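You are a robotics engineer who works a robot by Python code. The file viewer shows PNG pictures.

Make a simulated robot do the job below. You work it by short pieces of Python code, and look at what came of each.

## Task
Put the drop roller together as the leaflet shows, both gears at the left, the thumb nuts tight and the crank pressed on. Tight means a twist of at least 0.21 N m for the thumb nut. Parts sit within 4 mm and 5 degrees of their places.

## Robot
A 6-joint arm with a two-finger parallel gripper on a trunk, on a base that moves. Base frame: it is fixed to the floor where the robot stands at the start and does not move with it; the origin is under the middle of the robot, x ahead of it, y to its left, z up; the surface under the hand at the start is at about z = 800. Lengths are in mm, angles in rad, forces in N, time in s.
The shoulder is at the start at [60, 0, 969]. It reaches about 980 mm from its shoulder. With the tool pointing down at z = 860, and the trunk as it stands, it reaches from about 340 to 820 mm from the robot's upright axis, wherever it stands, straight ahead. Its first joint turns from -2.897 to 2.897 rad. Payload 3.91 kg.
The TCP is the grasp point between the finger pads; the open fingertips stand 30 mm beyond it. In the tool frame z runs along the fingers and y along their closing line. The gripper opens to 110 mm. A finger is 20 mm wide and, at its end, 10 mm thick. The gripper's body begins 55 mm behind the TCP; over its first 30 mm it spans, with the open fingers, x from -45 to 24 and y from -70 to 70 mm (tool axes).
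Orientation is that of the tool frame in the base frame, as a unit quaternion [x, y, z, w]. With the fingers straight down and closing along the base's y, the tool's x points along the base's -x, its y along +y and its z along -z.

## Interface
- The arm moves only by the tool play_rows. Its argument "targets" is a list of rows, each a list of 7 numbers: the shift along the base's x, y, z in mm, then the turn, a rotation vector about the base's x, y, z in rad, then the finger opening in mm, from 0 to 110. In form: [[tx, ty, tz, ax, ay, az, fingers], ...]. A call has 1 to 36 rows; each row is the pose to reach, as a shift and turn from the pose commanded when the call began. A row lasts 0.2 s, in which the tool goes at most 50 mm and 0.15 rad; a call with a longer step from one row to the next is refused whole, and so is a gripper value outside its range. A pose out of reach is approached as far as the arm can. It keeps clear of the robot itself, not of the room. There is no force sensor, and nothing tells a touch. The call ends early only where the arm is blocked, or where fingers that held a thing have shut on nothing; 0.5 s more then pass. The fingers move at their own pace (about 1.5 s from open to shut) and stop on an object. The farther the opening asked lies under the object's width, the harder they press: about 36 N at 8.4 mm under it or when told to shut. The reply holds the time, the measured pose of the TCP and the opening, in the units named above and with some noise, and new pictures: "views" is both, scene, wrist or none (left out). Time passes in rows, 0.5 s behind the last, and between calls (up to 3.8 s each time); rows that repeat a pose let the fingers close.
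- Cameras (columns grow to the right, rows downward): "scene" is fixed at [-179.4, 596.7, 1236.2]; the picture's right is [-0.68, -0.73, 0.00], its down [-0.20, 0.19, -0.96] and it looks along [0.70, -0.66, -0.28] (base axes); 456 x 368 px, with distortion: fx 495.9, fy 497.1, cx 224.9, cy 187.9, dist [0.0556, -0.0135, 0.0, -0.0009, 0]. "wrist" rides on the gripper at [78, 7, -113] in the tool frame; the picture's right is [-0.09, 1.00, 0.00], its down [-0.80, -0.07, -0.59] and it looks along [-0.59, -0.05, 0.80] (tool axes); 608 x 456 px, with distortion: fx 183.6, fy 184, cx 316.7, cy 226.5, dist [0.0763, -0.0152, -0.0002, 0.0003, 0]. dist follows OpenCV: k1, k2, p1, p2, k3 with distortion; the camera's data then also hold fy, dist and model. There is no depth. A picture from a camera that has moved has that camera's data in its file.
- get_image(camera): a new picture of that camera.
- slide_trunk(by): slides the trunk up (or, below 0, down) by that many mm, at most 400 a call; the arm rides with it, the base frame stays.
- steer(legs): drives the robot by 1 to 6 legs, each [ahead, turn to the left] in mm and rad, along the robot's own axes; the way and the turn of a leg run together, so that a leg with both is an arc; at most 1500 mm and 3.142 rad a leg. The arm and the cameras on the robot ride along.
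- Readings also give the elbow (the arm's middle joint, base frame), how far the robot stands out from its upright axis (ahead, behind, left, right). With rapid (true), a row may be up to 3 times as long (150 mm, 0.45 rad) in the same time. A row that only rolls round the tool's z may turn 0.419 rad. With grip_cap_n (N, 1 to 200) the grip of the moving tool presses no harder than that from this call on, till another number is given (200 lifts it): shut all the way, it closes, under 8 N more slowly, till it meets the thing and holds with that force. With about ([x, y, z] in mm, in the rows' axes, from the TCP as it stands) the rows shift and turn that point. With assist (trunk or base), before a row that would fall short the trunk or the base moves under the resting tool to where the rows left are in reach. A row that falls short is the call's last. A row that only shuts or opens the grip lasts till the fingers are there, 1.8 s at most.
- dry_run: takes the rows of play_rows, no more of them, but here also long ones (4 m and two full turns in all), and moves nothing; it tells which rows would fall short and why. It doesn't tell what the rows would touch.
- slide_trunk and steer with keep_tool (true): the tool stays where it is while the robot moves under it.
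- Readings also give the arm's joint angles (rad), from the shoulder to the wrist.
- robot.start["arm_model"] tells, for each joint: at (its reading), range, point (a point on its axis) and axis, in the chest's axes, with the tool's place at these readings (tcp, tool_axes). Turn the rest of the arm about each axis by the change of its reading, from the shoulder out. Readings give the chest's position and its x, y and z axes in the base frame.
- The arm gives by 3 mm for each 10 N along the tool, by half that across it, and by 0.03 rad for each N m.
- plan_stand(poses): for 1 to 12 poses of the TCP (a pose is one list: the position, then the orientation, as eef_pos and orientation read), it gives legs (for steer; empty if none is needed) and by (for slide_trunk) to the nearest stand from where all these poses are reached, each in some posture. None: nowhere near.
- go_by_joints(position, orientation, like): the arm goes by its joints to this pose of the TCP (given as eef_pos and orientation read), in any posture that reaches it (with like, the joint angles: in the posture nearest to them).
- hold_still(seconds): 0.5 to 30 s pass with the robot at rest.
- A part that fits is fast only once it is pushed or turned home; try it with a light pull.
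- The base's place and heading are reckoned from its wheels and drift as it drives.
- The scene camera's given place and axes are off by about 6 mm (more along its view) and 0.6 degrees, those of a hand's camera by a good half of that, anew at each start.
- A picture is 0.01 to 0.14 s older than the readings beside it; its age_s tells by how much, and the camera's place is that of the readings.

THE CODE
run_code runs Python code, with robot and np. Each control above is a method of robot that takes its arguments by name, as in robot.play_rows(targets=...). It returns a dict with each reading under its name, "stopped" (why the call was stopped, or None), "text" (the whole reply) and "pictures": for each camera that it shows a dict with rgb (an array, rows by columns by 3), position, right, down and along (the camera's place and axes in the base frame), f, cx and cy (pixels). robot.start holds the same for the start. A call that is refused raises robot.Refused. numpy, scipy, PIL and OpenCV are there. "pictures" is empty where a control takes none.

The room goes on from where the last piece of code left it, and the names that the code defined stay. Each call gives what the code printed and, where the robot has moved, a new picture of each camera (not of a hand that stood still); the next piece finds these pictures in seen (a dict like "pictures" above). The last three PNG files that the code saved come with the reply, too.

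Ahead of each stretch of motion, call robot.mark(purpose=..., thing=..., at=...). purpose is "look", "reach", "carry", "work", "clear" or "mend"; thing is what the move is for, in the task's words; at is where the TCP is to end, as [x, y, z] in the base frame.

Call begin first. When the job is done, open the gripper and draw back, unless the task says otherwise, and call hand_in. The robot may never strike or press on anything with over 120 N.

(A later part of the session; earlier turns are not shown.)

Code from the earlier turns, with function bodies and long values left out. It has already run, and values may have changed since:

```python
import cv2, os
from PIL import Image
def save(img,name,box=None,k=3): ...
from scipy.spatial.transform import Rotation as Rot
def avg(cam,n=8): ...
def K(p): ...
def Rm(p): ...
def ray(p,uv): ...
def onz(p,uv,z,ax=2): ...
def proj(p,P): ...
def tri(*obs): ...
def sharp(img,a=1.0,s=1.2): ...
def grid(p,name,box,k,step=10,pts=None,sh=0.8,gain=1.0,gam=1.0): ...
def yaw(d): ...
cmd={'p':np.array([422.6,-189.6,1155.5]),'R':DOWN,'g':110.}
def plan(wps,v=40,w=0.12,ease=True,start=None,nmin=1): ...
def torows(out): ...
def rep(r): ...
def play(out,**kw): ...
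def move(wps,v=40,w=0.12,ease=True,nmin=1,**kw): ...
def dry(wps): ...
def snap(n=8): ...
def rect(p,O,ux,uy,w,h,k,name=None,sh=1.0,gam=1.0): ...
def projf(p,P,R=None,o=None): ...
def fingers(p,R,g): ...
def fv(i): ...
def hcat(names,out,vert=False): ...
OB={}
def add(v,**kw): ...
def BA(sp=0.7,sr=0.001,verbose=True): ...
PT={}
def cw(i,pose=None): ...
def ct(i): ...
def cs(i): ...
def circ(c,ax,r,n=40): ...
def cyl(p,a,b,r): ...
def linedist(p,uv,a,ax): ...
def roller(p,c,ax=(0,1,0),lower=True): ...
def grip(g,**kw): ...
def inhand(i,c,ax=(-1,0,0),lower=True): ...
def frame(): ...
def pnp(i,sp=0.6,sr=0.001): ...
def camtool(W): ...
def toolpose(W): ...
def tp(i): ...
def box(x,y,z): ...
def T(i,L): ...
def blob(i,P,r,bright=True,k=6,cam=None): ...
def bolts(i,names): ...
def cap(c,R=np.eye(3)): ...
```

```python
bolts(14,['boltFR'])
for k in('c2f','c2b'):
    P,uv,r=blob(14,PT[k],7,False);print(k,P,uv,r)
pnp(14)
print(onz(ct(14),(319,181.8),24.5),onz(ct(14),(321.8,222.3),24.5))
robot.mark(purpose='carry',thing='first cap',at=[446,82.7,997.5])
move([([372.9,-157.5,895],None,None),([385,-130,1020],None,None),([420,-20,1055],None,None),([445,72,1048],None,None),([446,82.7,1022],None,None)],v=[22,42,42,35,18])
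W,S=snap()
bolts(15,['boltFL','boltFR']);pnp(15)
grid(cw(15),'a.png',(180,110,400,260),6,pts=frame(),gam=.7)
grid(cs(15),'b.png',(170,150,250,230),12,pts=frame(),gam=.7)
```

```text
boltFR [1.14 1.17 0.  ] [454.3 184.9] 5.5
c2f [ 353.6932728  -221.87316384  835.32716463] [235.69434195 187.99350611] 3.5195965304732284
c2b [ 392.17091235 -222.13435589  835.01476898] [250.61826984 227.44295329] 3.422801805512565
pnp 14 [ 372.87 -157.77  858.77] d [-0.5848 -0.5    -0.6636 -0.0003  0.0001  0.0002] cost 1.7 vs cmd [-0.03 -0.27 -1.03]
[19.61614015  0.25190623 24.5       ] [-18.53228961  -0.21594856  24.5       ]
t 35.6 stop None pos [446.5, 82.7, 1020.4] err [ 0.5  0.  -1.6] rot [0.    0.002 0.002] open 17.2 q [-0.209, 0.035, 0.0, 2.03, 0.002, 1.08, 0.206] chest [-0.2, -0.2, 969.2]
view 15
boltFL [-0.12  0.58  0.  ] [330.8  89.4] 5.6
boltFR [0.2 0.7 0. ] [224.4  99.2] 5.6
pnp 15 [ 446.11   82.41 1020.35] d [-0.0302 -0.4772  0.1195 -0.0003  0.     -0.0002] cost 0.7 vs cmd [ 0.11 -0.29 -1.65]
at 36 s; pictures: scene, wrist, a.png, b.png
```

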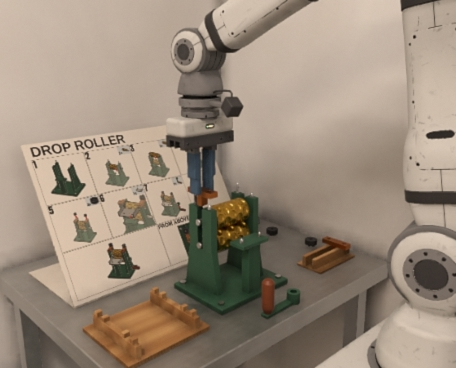

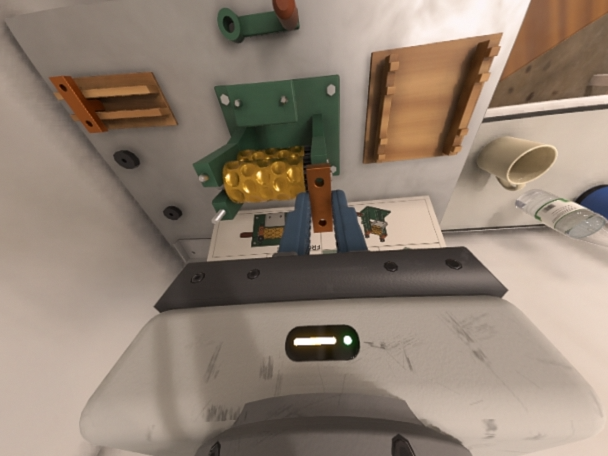

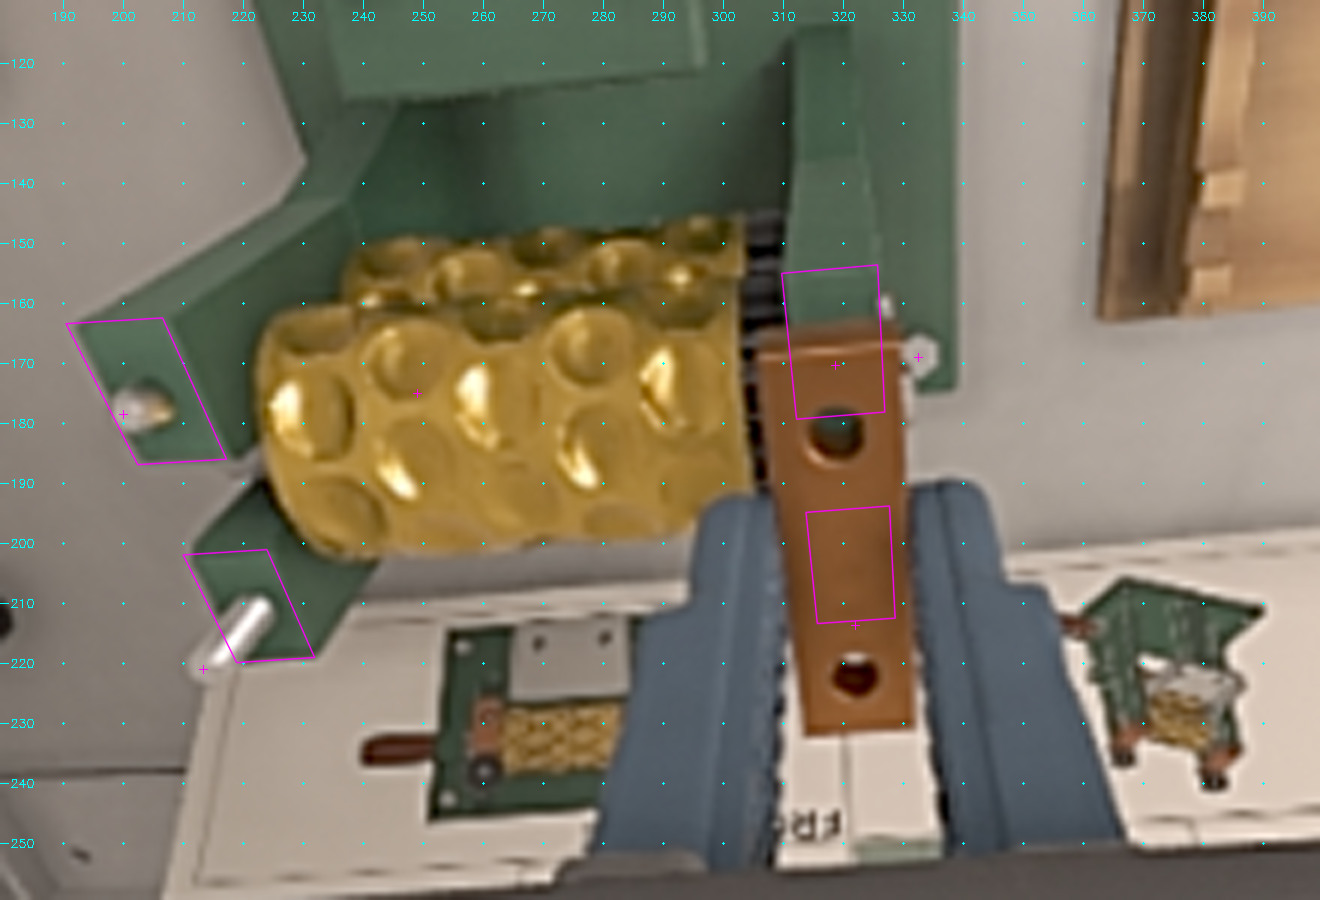

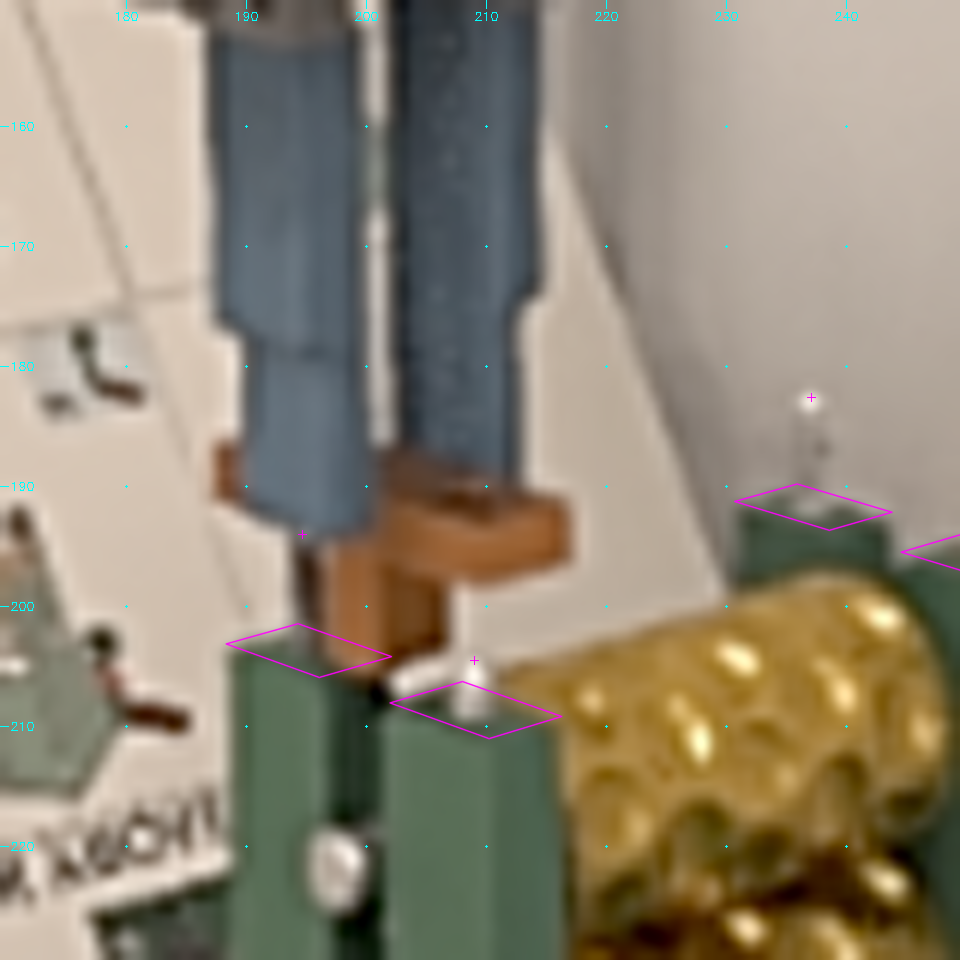

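```python
move([([445.7,82.9,1010],None,None),([445.7,82.9,996.3],None,None)],v=[5,6])
W,S=snap()
bolts(16,['boltFL','boltFR']);pnp(16)
grid(cw(16),'a.png',(180,110,400,260),6,pts=cap([444.9,82.7,973]),gam=.7)
grid(cs(16),'b.png',(170,150,250,230),12,pts=cap([444.9,82.7,973]),gam=.7)
```

```text
t 37.2 stop None pos [446.0, 84.0, 995.9] err [ 0.3  1.1 -0.4] rot [0.002 0.002 0.002] open 17.2 q [-0.211, 0.059, 0.0, 2.073, 0.002, 1.011, 0.208] chest [-0.3, -0.3, 968.9]
view 16
boltFL [-0.57  0.47  0.  ] [331.5  90.4] 5.7
boltFR [-0.44 -1.69  0.  ] [214.7 100.9] 4.4
pnp 16 [445.65  83.39 994.87] d [ 0.5014  0.2237 -1.0361  0.0004 -0.0005  0.    ] cost 6.5 vs cmd [-0.05  0.49 -1.43]
at 37 s; pictures: scene, wrist, a.png, b.png
```

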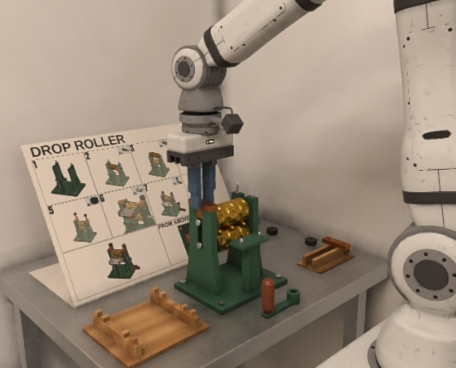

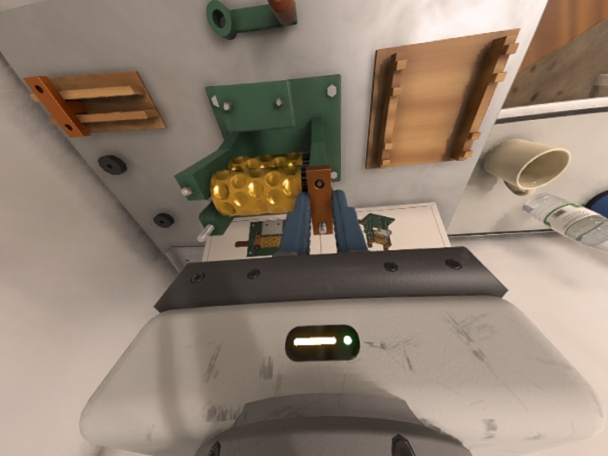

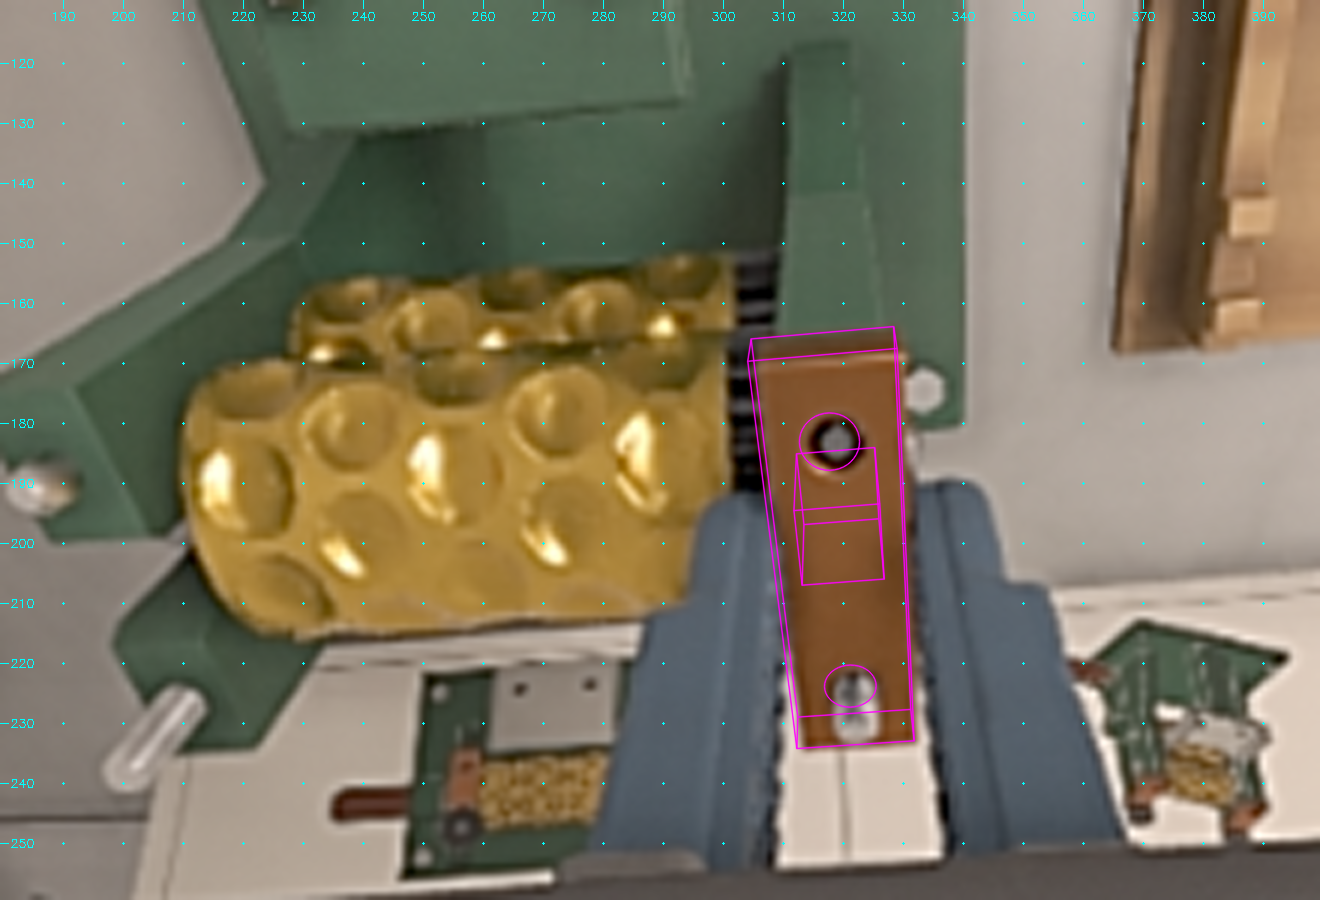

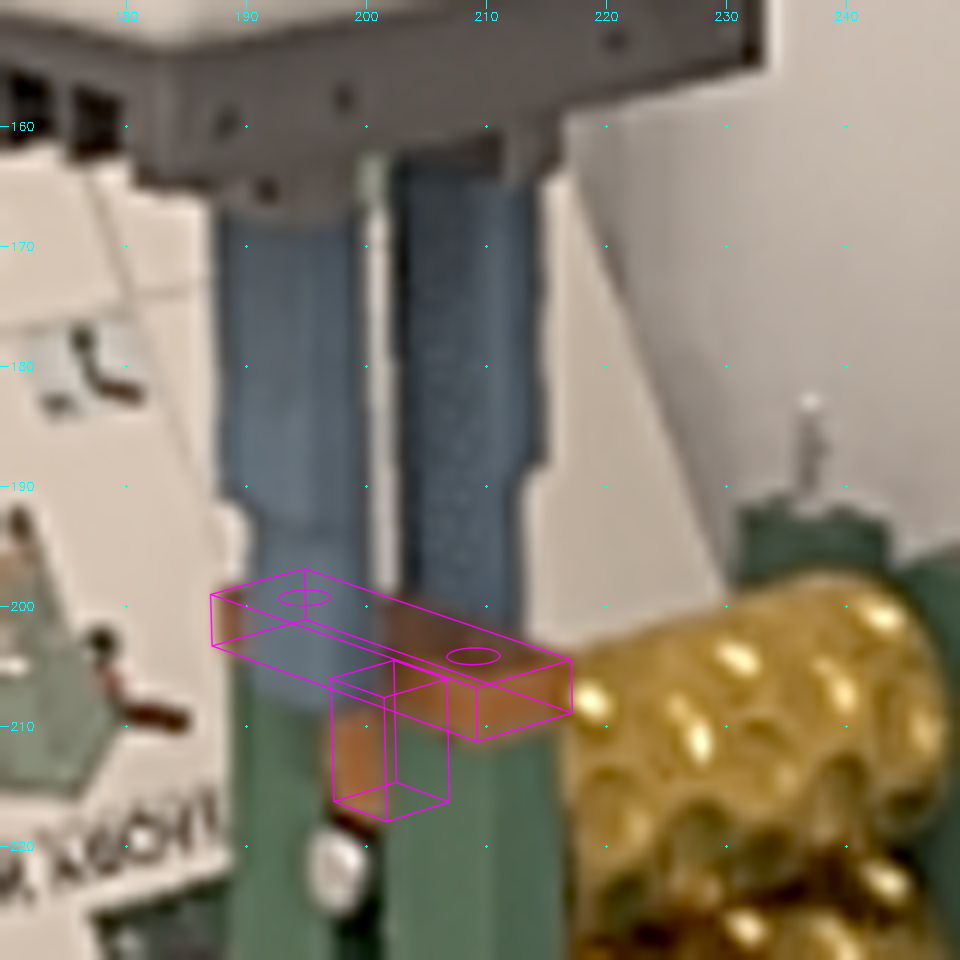

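```python
OB.pop((16,'boltFR'))
print('body',onz(ct(16),(187,263),22,0),onz(ct(16),(464,246.5),22,0),onz(ct(16),(153,307),22,0))
robot.mark(purpose='clear',thing='first cap',at=[445,80,1035])
grip(31)
move([([445.7,82.9,1020],None,31),([442,70,1038],None,34)],v=[22,30],ease=False)
W,S=snap()
robot.mark(purpose='reach',thing='second cap',at=[372,-222,859])
RL=Rot.from_euler('x',-1.5,degrees=True)*yaw(0)
move([([410,-60,1040],None,34),([378,-195,975],RL,34),([372.3,-220,890],RL,34)],v=[40,40,28])
W,S=snap()
grid(cw(17),'a.png',(220,110,400,260),7,pts=cap([444.9,82.7,973]),gam=.7)
bolts(18,['boltFR']);pnp(18)
for k in('c2f','c2b'):
    P,uv,r=blob(18,PT[k],7,False);print(k,P,uv,r)
grid(cw(18),'b.png',(220,110,400,260),7,pts=cap([371.7,-222.3,835]),gam=.7)
```

```text
body [ 22.         -55.46713635 -55.48121164] [ 22.          55.57915532 -55.45472375] [ 22.         -55.35330728 -74.48927922]
t 38.0 stop None pos [446.0, 84.0, 995.7] err [ 0.3  1.1 -0.6] rot [0.002 0.002 0.002] open 31.2 q [-0.211, 0.059, 0.0, 2.075, 0.002, 1.009, 0.208] chest [-0.2, -0.3, 969.1]
t 39.0 stop None pos [439.6, 69.2, 1036.7] err [-2.4 -0.8 -1.3] rot [0.002 0.002 0.002] open 34.2 q [-0.18, -0.002, 0.0, 2.023, 0.002, 1.122, 0.176] chest [-0.3, -0.3, 969.1]
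view 17
t 41.9 stop None pos [372.1, -219.6, 889.9] err [-0.2  0.4 -0.1] rot [ 0.    -0.002  0.002] open 34.2 q [0.6, 0.192, 0.0, 2.257, -0.035, 0.679, -0.576] chest [-0.3, -0.3, 969.2]
view 18
boltFR [0.34 0.84 0.  ] [513.6 167.4] 5.5
pnp 18 [ 371.85 -220.47  889.12] d [-0.0848 -0.3495 -0.3637 -0.0003  0.      0.    ] cost 0.4 vs cmd [-0.45 -0.47 -0.88]
c2f [ 352.57359915 -222.61696037  835.32716463] [317.6775462  168.91395974] 3.2870735081046054
c2b [ 391.4106375  -222.65160962  835.01476898] [320.72720014 206.43622917] 3.1454939668589668
at 42 s; pictures: scene, wrist, a.png, b.png
```

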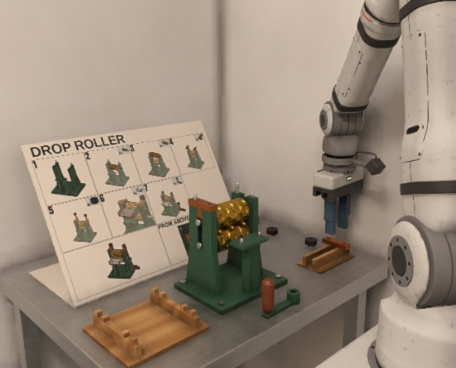

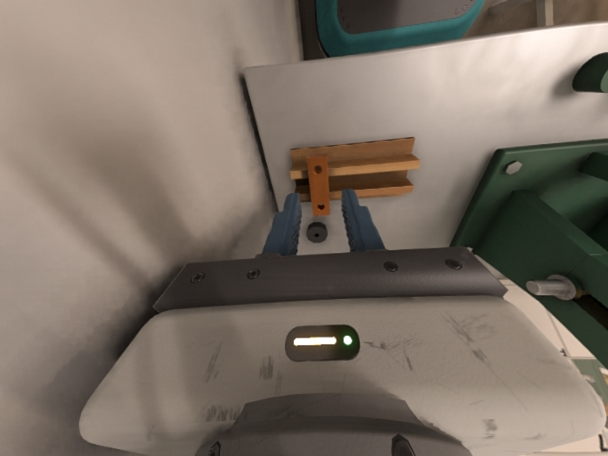

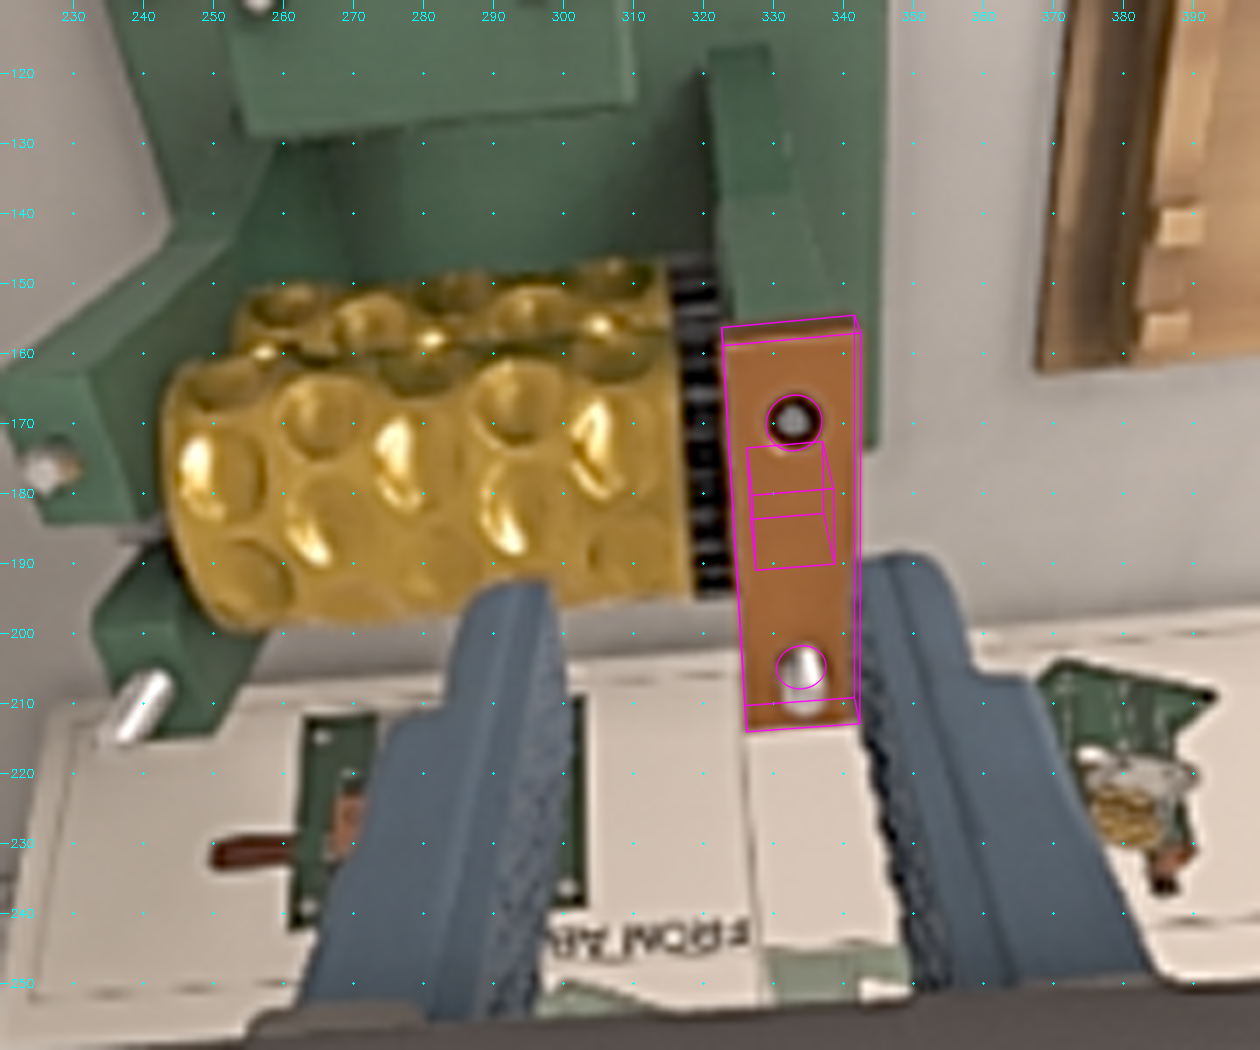

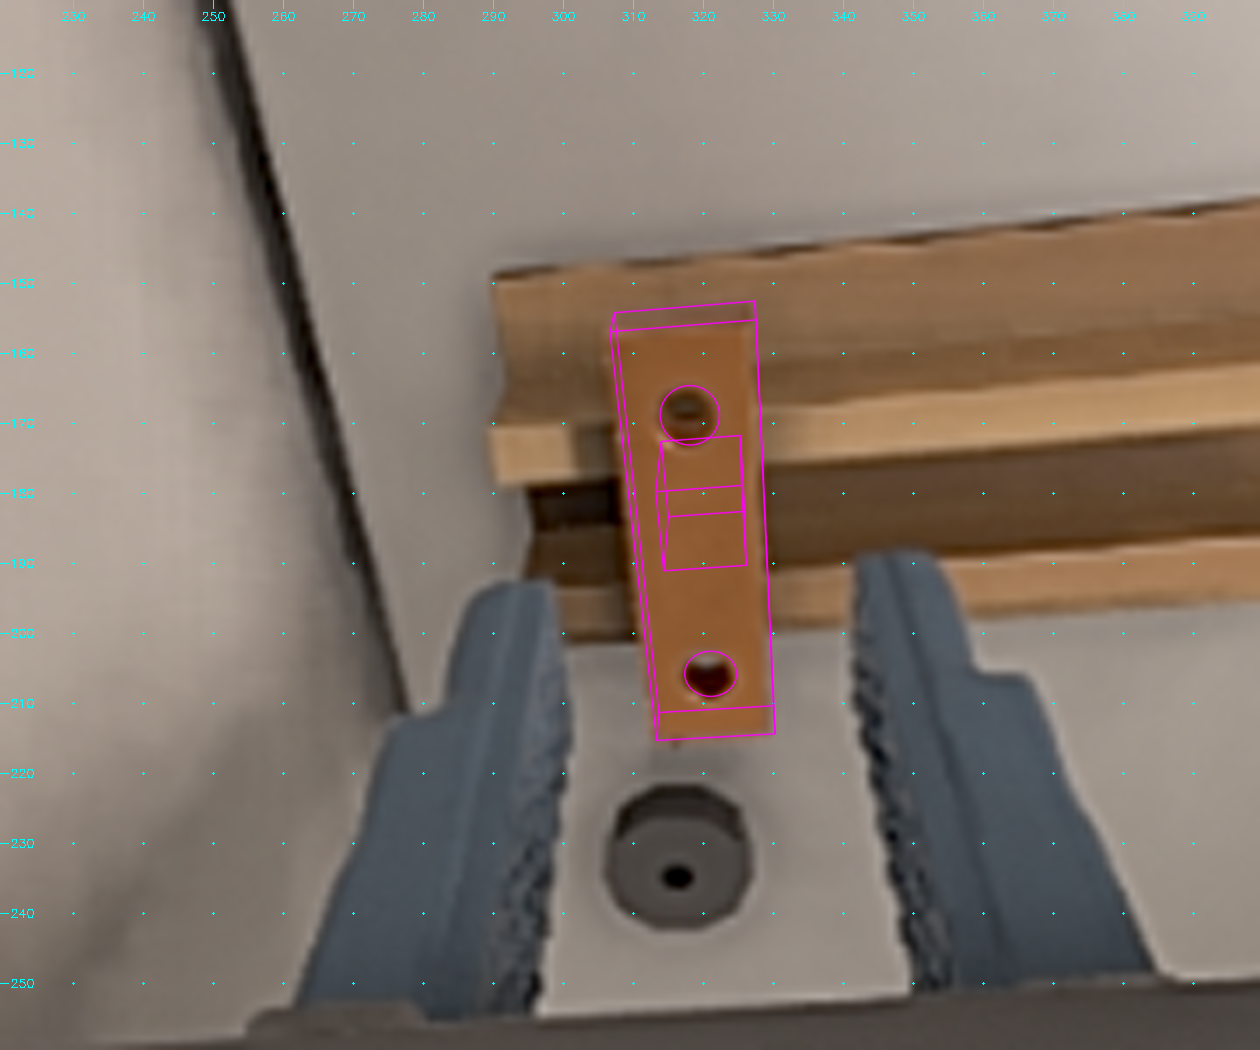

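```python
add(18,nut1=(316.3,234.8),c2f=(317.7,168.9),c2b=(320.8,206))
move([([372.1,-221.6,872],None,None),([372.1,-221.6,859.6],None,None)],v=[16,9])
grip(0)
W,S=snap()
robot.mark(purpose='carry',thing='second cap',at=[445,-21.6,997])
move([([372.1,-221,895],None,None),([385,-185,1000],None,None),([425,-80,1050],yaw(0),None),([444,-28,1046],None,None),([445.1,-21.6,1022],None,None)],v=[22,42,42,30,16])
W,S=snap()
bolts(19,['boltFR']);pnp(19)
bolts(20,['boltFL','boltFR','boltBR']);pnp(20)
grid(cw(20),'a.png',(250,110,470,260),6,pts=frame(),gam=.7)
grid(cs(20),'b.png',(205,140,285,220),12,pts=frame(),gam=.7)
```

```text
t 42.9 stop None pos [371.5, -221.0, 858.2] err [-0.6  0.6 -1.4] rot [ 0.    -0.002  0.002] open 34.2 q [0.606, 0.255, 0.0, 2.281, -0.04, 0.592, -0.576] chest [-0.2, -0.3, 969.2]
t 43.7 stop None pos [371.7, -221.0, 857.9] err [-0.4  0.6 -1.7] rot [ 0.    -0.002  0.002] open 17.4 q [0.606, 0.255, 0.0, 2.281, -0.04, 0.59, -0.576] chest [-0.2, -0.3, 969.1]
view 19
t 46.6 stop None pos [444.8, -22.3, 1021.6] err [-0.3 -0.7 -0.4] rot [0.    0.002 0.002] open 17.4 q [0.056, 0.012, 0.0, 2.054, -0.003, 1.077, -0.056] chest [-0.3, -0.2, 969.2]
view 20
boltFR [-0.17  0.05  0.  ] [547.3 181.5] 5.5
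pnp 19 [ 371.6 -221.5  858. ] d [ 0.1337 -0.0575  0.0048 -0.     -0.     -0.0001] cost 0.0 vs cmd [-0.5  0.1 -1.6]
boltFL [-0.66 -0.26  0.  ] [411.9  79.8] 5.6
boltFR [-0.64 -0.29  0.  ] [300.6  93.5] 5.6
boltBR [4.82 6.28 0.  ] [313.3 173.8] 6.8
pnp 20 [ 444.75  -22.3  1021.44] d [ 0.517   0.1843  0.0117  0.0001 -0.0003 -0.0001] cost 0.5 vs cmd [-0.35 -0.7  -0.56]
at 47 s; pictures: scene, wrist, a.png, b.png
```

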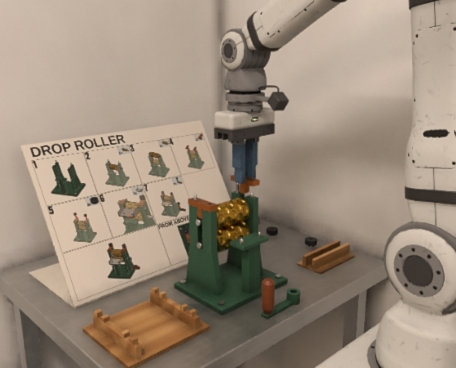

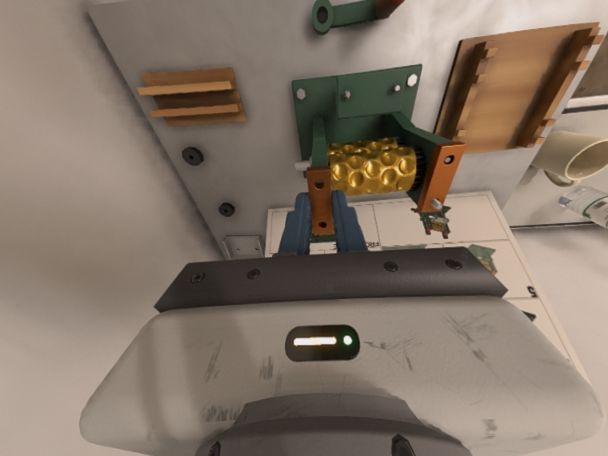

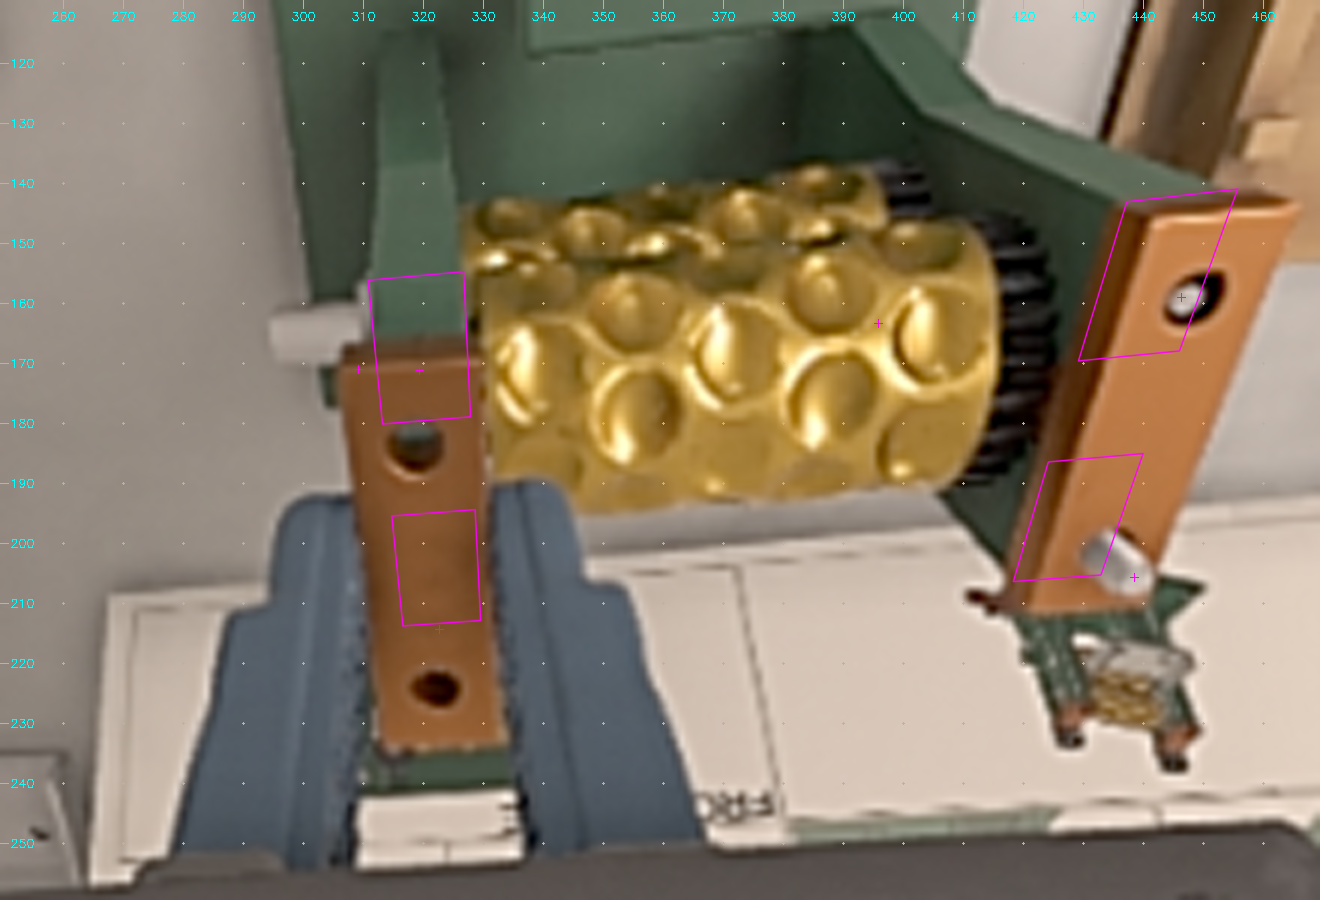

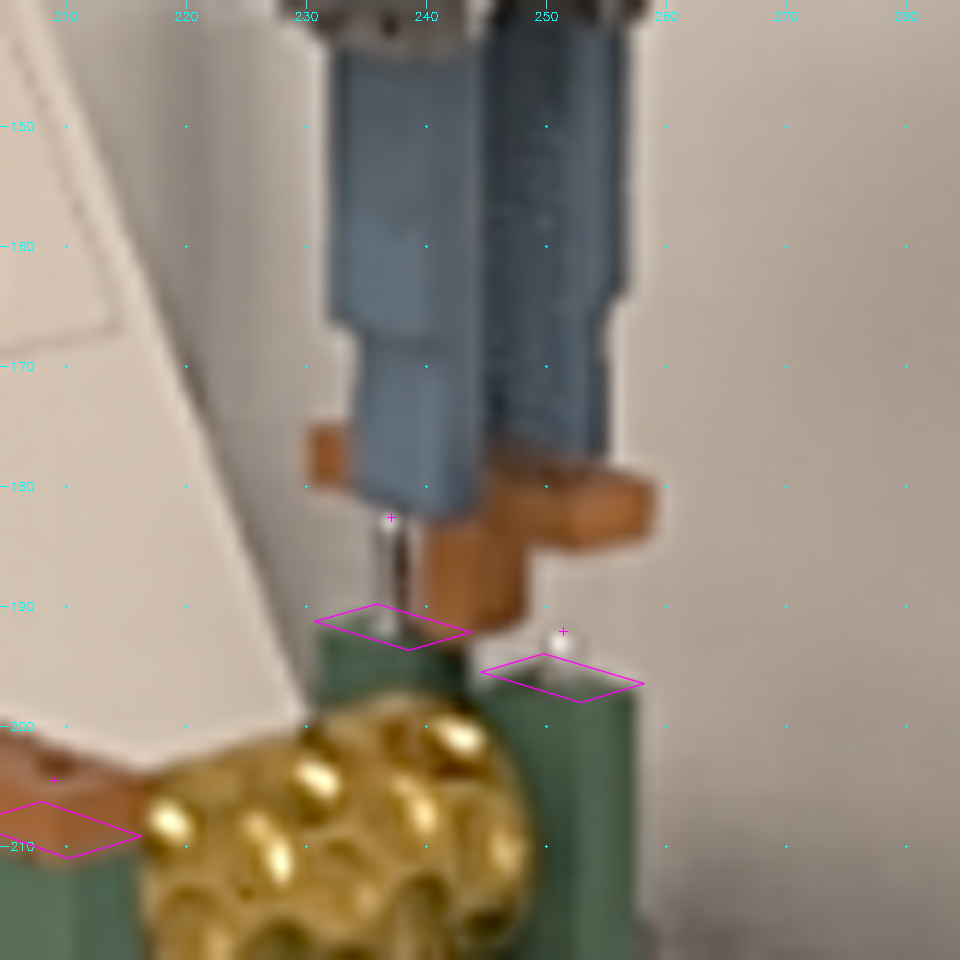

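```python
h=[onz(ct(20),uv,23) for uv in((318.7,184),(322,224.4))];t,R=tp(20);c=t+R@np.mean(h,0);print(h,c)
xy=cmd['p'][:2]+np.array([444.8,-21.6])-c[:2];xy[1]-=.3;print(xy)
move([([*xy,1009],None,None),([*xy,996.3],None,None)],v=[5,6])
W,S=snap()
bolts(21,['boltFL','boltFR']);pnp(21)
grid(cw(21),'a.png',(250,110,470,260),6,pts=cap([444.8,-21.6,973]),gam=.7)
grid(cs(21),'b.png',(205,150,285,230),12,pts=cap([444.8,-21.6,973]),gam=.7)
```

```text
[array([18.51415922, -0.07651304, 23.        ]), array([-19.77418321,  -0.1533919 ,  23.        ])] [445.33747248 -22.47367735 998.43797976]
[444.56252752 -21.02632265]
t 48.0 stop None pos [443.6, -20.7, 997.5] err [-1.   0.3  1.2] rot [-0.002  0.002  0.002] open 17.4 q [0.052, 0.035, 0.0, 2.096, -0.005, 1.011, -0.051] chest [-0.6, -0.2, 969.3]
view 21
boltFL [-1.36  0.3   0.  ] [418.7  80.1] 5.5
boltFR [-1.09  0.3   0.  ] [298.4  95. ] 5.6
pnp 21 [444.18 -20.77 997.61] d [ 1.0121 -0.2753 -0.0564 -0.0002 -0.0005 -0.0003] cost 2.0 vs cmd [-0.39  0.26  1.31]
at 48 s; pictures: scene, wrist, a.png, b.png
```

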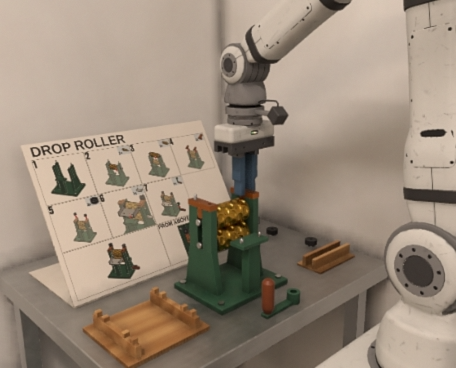

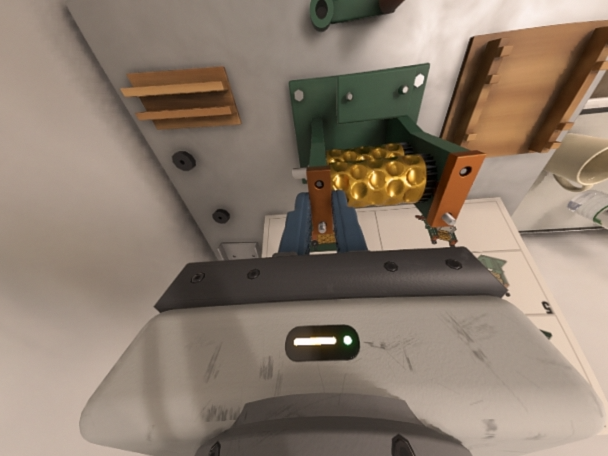

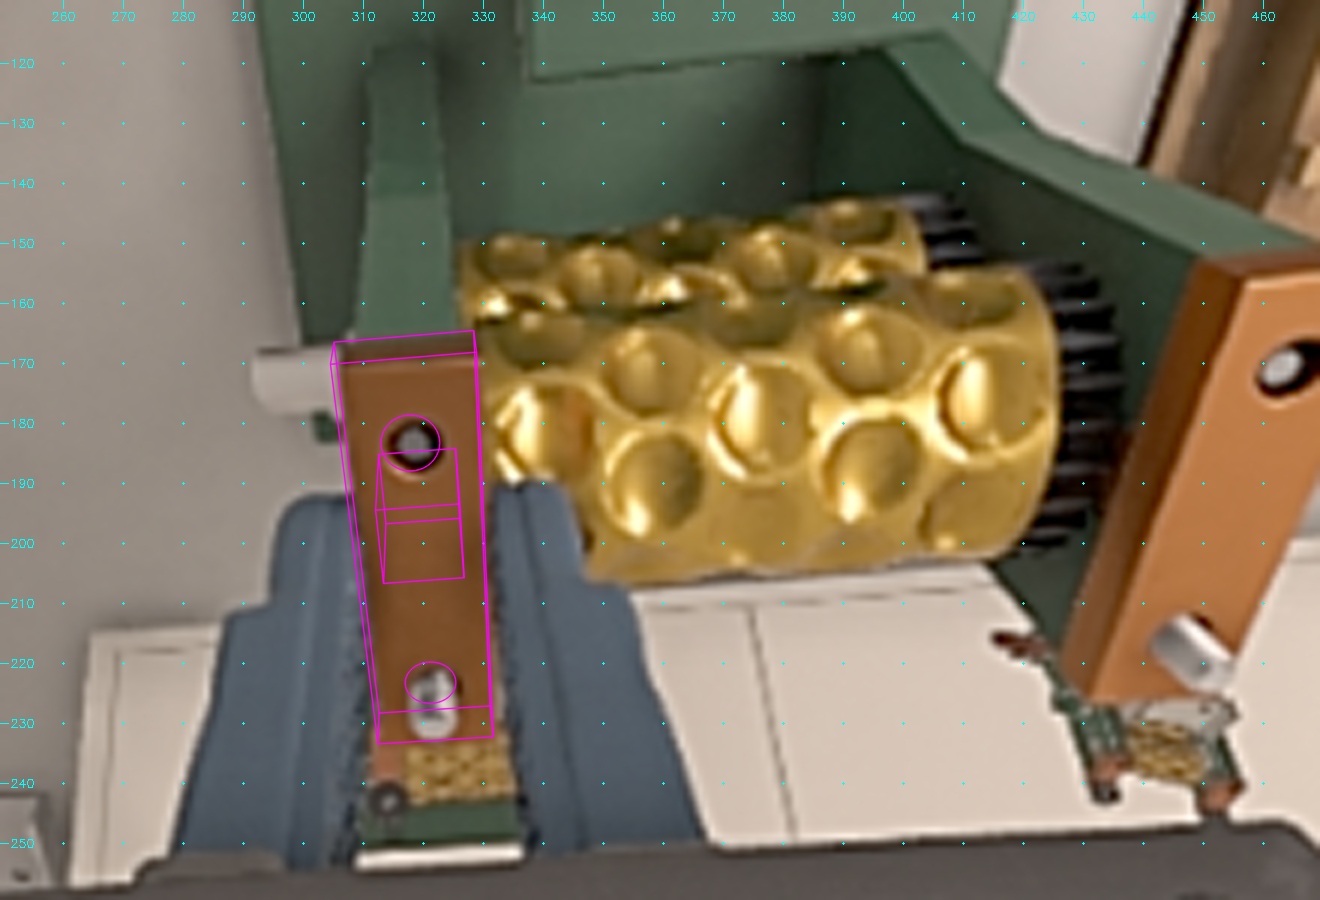

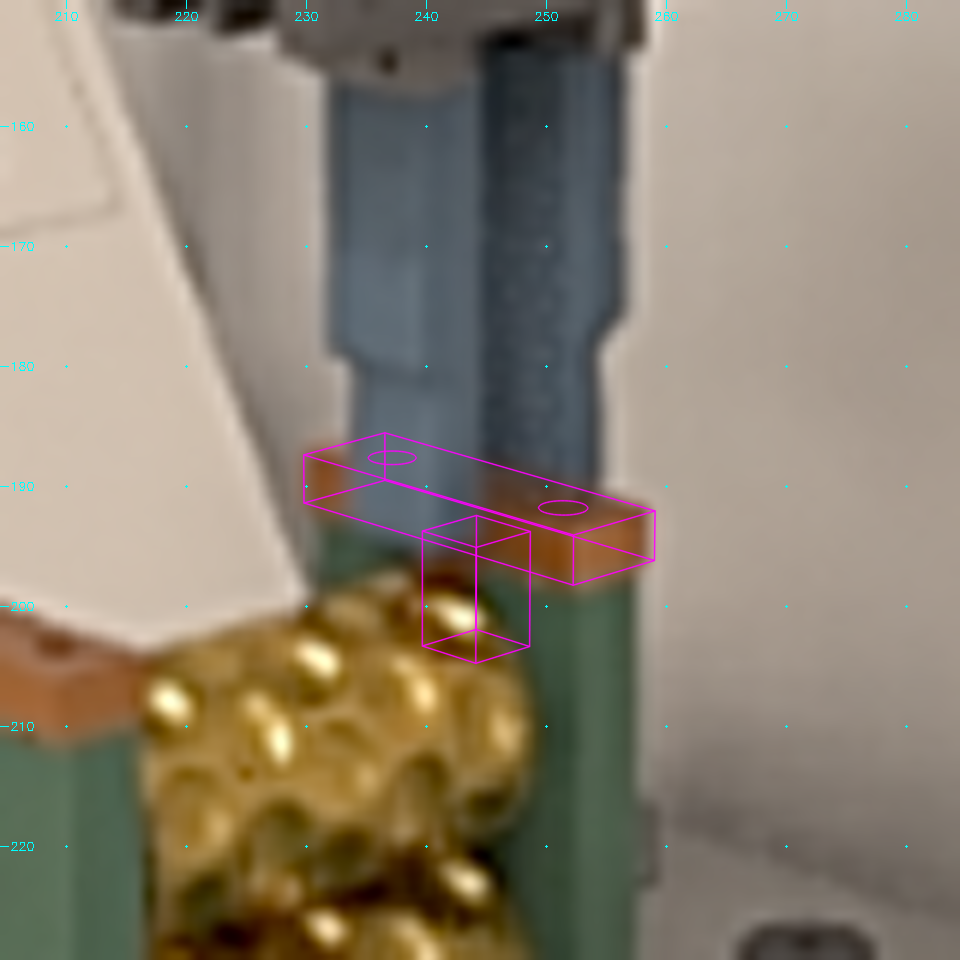

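```python
im=rect(cw(8),[463.8+8,-21.5-2.3,990],[-1,0,0],[0,0,-1],16,30,30,sh=2.5).astype(float)
im=np.clip((im-70)*3,0,255).astype(np.uint8);Image.fromarray(im[:,::-1]).save('1.bmp')
im=rect(cw(12),[463.8+8,-21.5-2.3,990],[-1,0,0],[0,0,-1],16,30,30,sh=2.5).astype(float)
im=np.clip((im-70)*3,0,255).astype(np.uint8);Image.fromarray(im[:,::-1]).save('2.bmp');hcat(['1.bmp','2.bmp'],'a.png')
ims=[]
for i in(2,16,21,18,19):
    ims.append(np.vstack([rect(cw(i),PT[k]+[20,20,0],[0,-1,0],[-1,0,0],40,40,7.5,gam=.55) for k in('nut1','nut2')]))
Image.fromarray(np.hstack(ims)).save('b.png')
for i in(0,2,15,16,20,21,18):
    for k in('nut1','nut2'):
        if i==18 and k=='nut2': continue
        P,uv,r=blob(i,PT[k],6.5,False);print(i,k,P.round(1),uv.round(1),round(r,1))
```

```text
0 nut1 [ 444.1 -231.5  815.4] [300.7 144.4] 2.9
0 nut2 [ 547.5 -216.5  815.4] [311.9 186.8] 2.9
2 nut1 [ 444.4 -231.7  815.4] [203.   39.8] 2.9
2 nut2 [ 547.6 -216.6  815.4] [215.1 127. ] 2.7
15 nut1 [ 444.6 -231.9  815.4] [123.7 160.2] 2.9
15 nut2 [ 547.8 -216.8  815.4] [170.7 214.1] 2.9
16 nut1 [ 444.2 -230.6  815.4] [109.2 165.9] 3.1
16 nut2 [ 547.  -215.7  815.4] [161.5 221.7] 2.9
20 nut1 [ 444.2 -232.5  815.4] [190.7 156.9] 2.9
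20 nut2 [ 547.5 -217.5  815.4] [225.3 210.7] 2.8
21 nut1 [ 444.4 -232.   815.4] [181.8 161.8] 3.0
21 nut2 [ 547.6 -216.9  815.4] [219.7 217.5] 2.7
18 nut1 [ 444.6 -232.4  815.4] [316.3 234.8] 2.8
at 48 s; pictures: a.png, b.png
```

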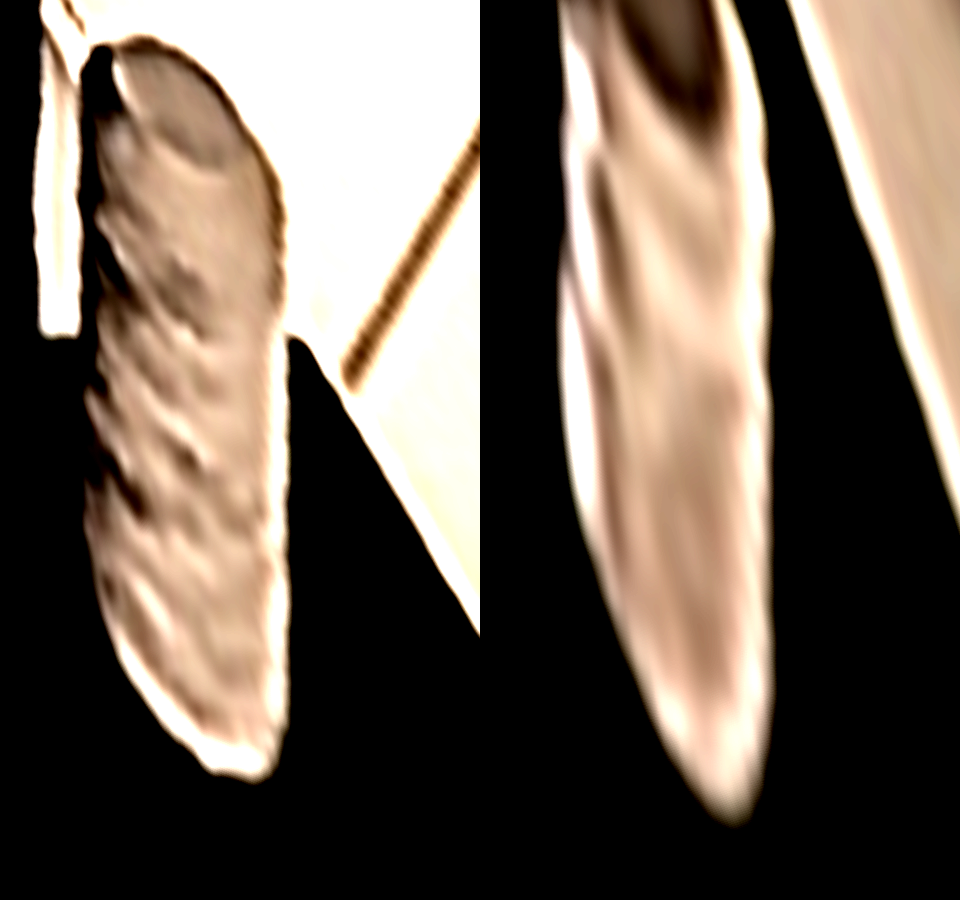

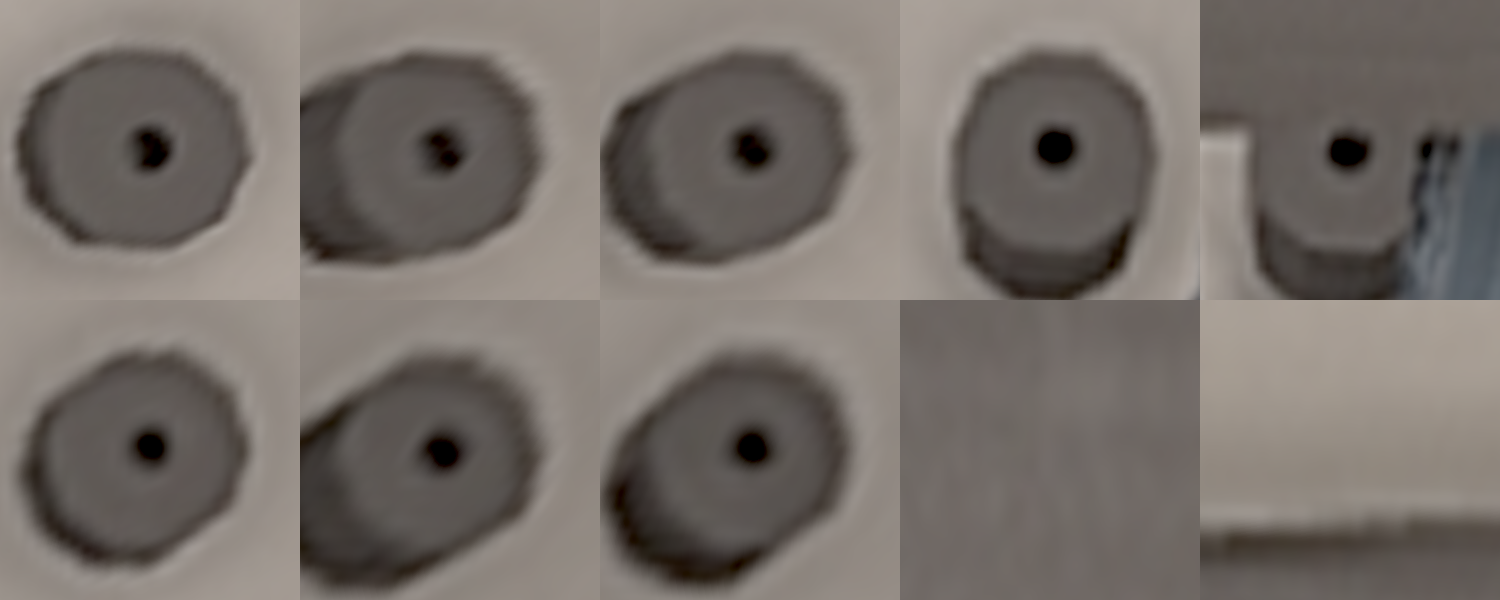

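```python
add(15,nut1=(123.7,160.2),nut2=(170.7,214.1));add(20,nut1=(190.7,156.9),nut2=(225.3,210.7),studL=(438.6,205.6),pinL=(446.6,159.2));add(21,nut1=(181.8,161.8),nut2=(219.7,217.5),pinR=(318.6,183),studR=(321.7,230.3))
add(15,pinR=(200.7,178.5),studR=(213.4,221));add(16,pinL=(318.8,182.9),studL=(322.2,230.7),nut1=(109.2,165.9),nut2=(161.5,221.7))
dry([([444,-20,1035],yaw(0),31),([444,-140,1020],yaw(-60),44),([444.4,-231,870],yaw(-90),44),([444.4,-231.7,834.5],yaw(-90),44)])
robot.mark(purpose='clear',thing='second cap',at=[444,-30,1035])
grip(31)
move([([444.6,-21,1020],None,31),([444.6,-34,1036],yaw(-8),34)],v=[22,30],ease=False)
W,S=snap()
robot.mark(purpose='reach',thing='first thumb nut',at=[444.4,-231.8,834.5])
move([([444.6,-130,1025],yaw(-50),40),([444.6,-205,960],yaw(-86),44),([444.6,-228,875],yaw(-90),44)],v=[40,40,28],w=.14)
W,S=snap()
grid(cw(22),'a.png',(250,110,470,260),6,pts=cap([444.8,-21.6,973])+cap([444.9,82.7,973]),gam=.7)
def nut(c,a=0,h=14,r=13.3):
    t=np.radians(np.arange(11)*36+18+a);q=np.stack([r*np.cos(t),r*np.sin(t),0*t],1)+c
    return [q,q-[0,0,h],circ(c,[0,0,1],3)]
grid(cw(23),'b.png',(260,120,380,230),10,pts=nut(PT['nut1']),gam=.7)
print(blob(23,PT['nut1'],6.5,False))
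```

```text
every row is in reach
t 48.8 stop None pos [444.4, -20.3, 995.0] err [-0.2  0.7 -1.3] rot [-0.002  0.002  0.002] open 31.4 q [0.051, 0.037, 0.0, 2.101, -0.005, 1.005, -0.051] chest [-0.2, -0.3, 969.1]
t 50.1 stop None pos [443.8, -34.6, 1035.0] err [-0.8 -0.6 -1. ] rot [-0.    -0.002 -0.   ] open 34.1 q [0.089, -0.003, 0.0, 2.03, 0.0, 1.114, 0.052] chest [-0.3, -0.3, 969.2]
view 22
t 53.9 stop None pos [443.5, -227.3, 873.7] err [-1.1  0.7 -1.3] rot [ 0.004 -0.001 -0.003] open 43.0 q [0.538, 0.353, 0.0, 2.066, 0.005, 0.724, 1.033] chest [-0.1, -0.4, 969.2]
view 23
(array([ 443.41842917, -231.35654124,  815.40777846]), array([320.91400599, 191.16615036]), np.float64(2.8193802888776616))
at 54 s; pictures: scene, wrist, a.png, b.png
```

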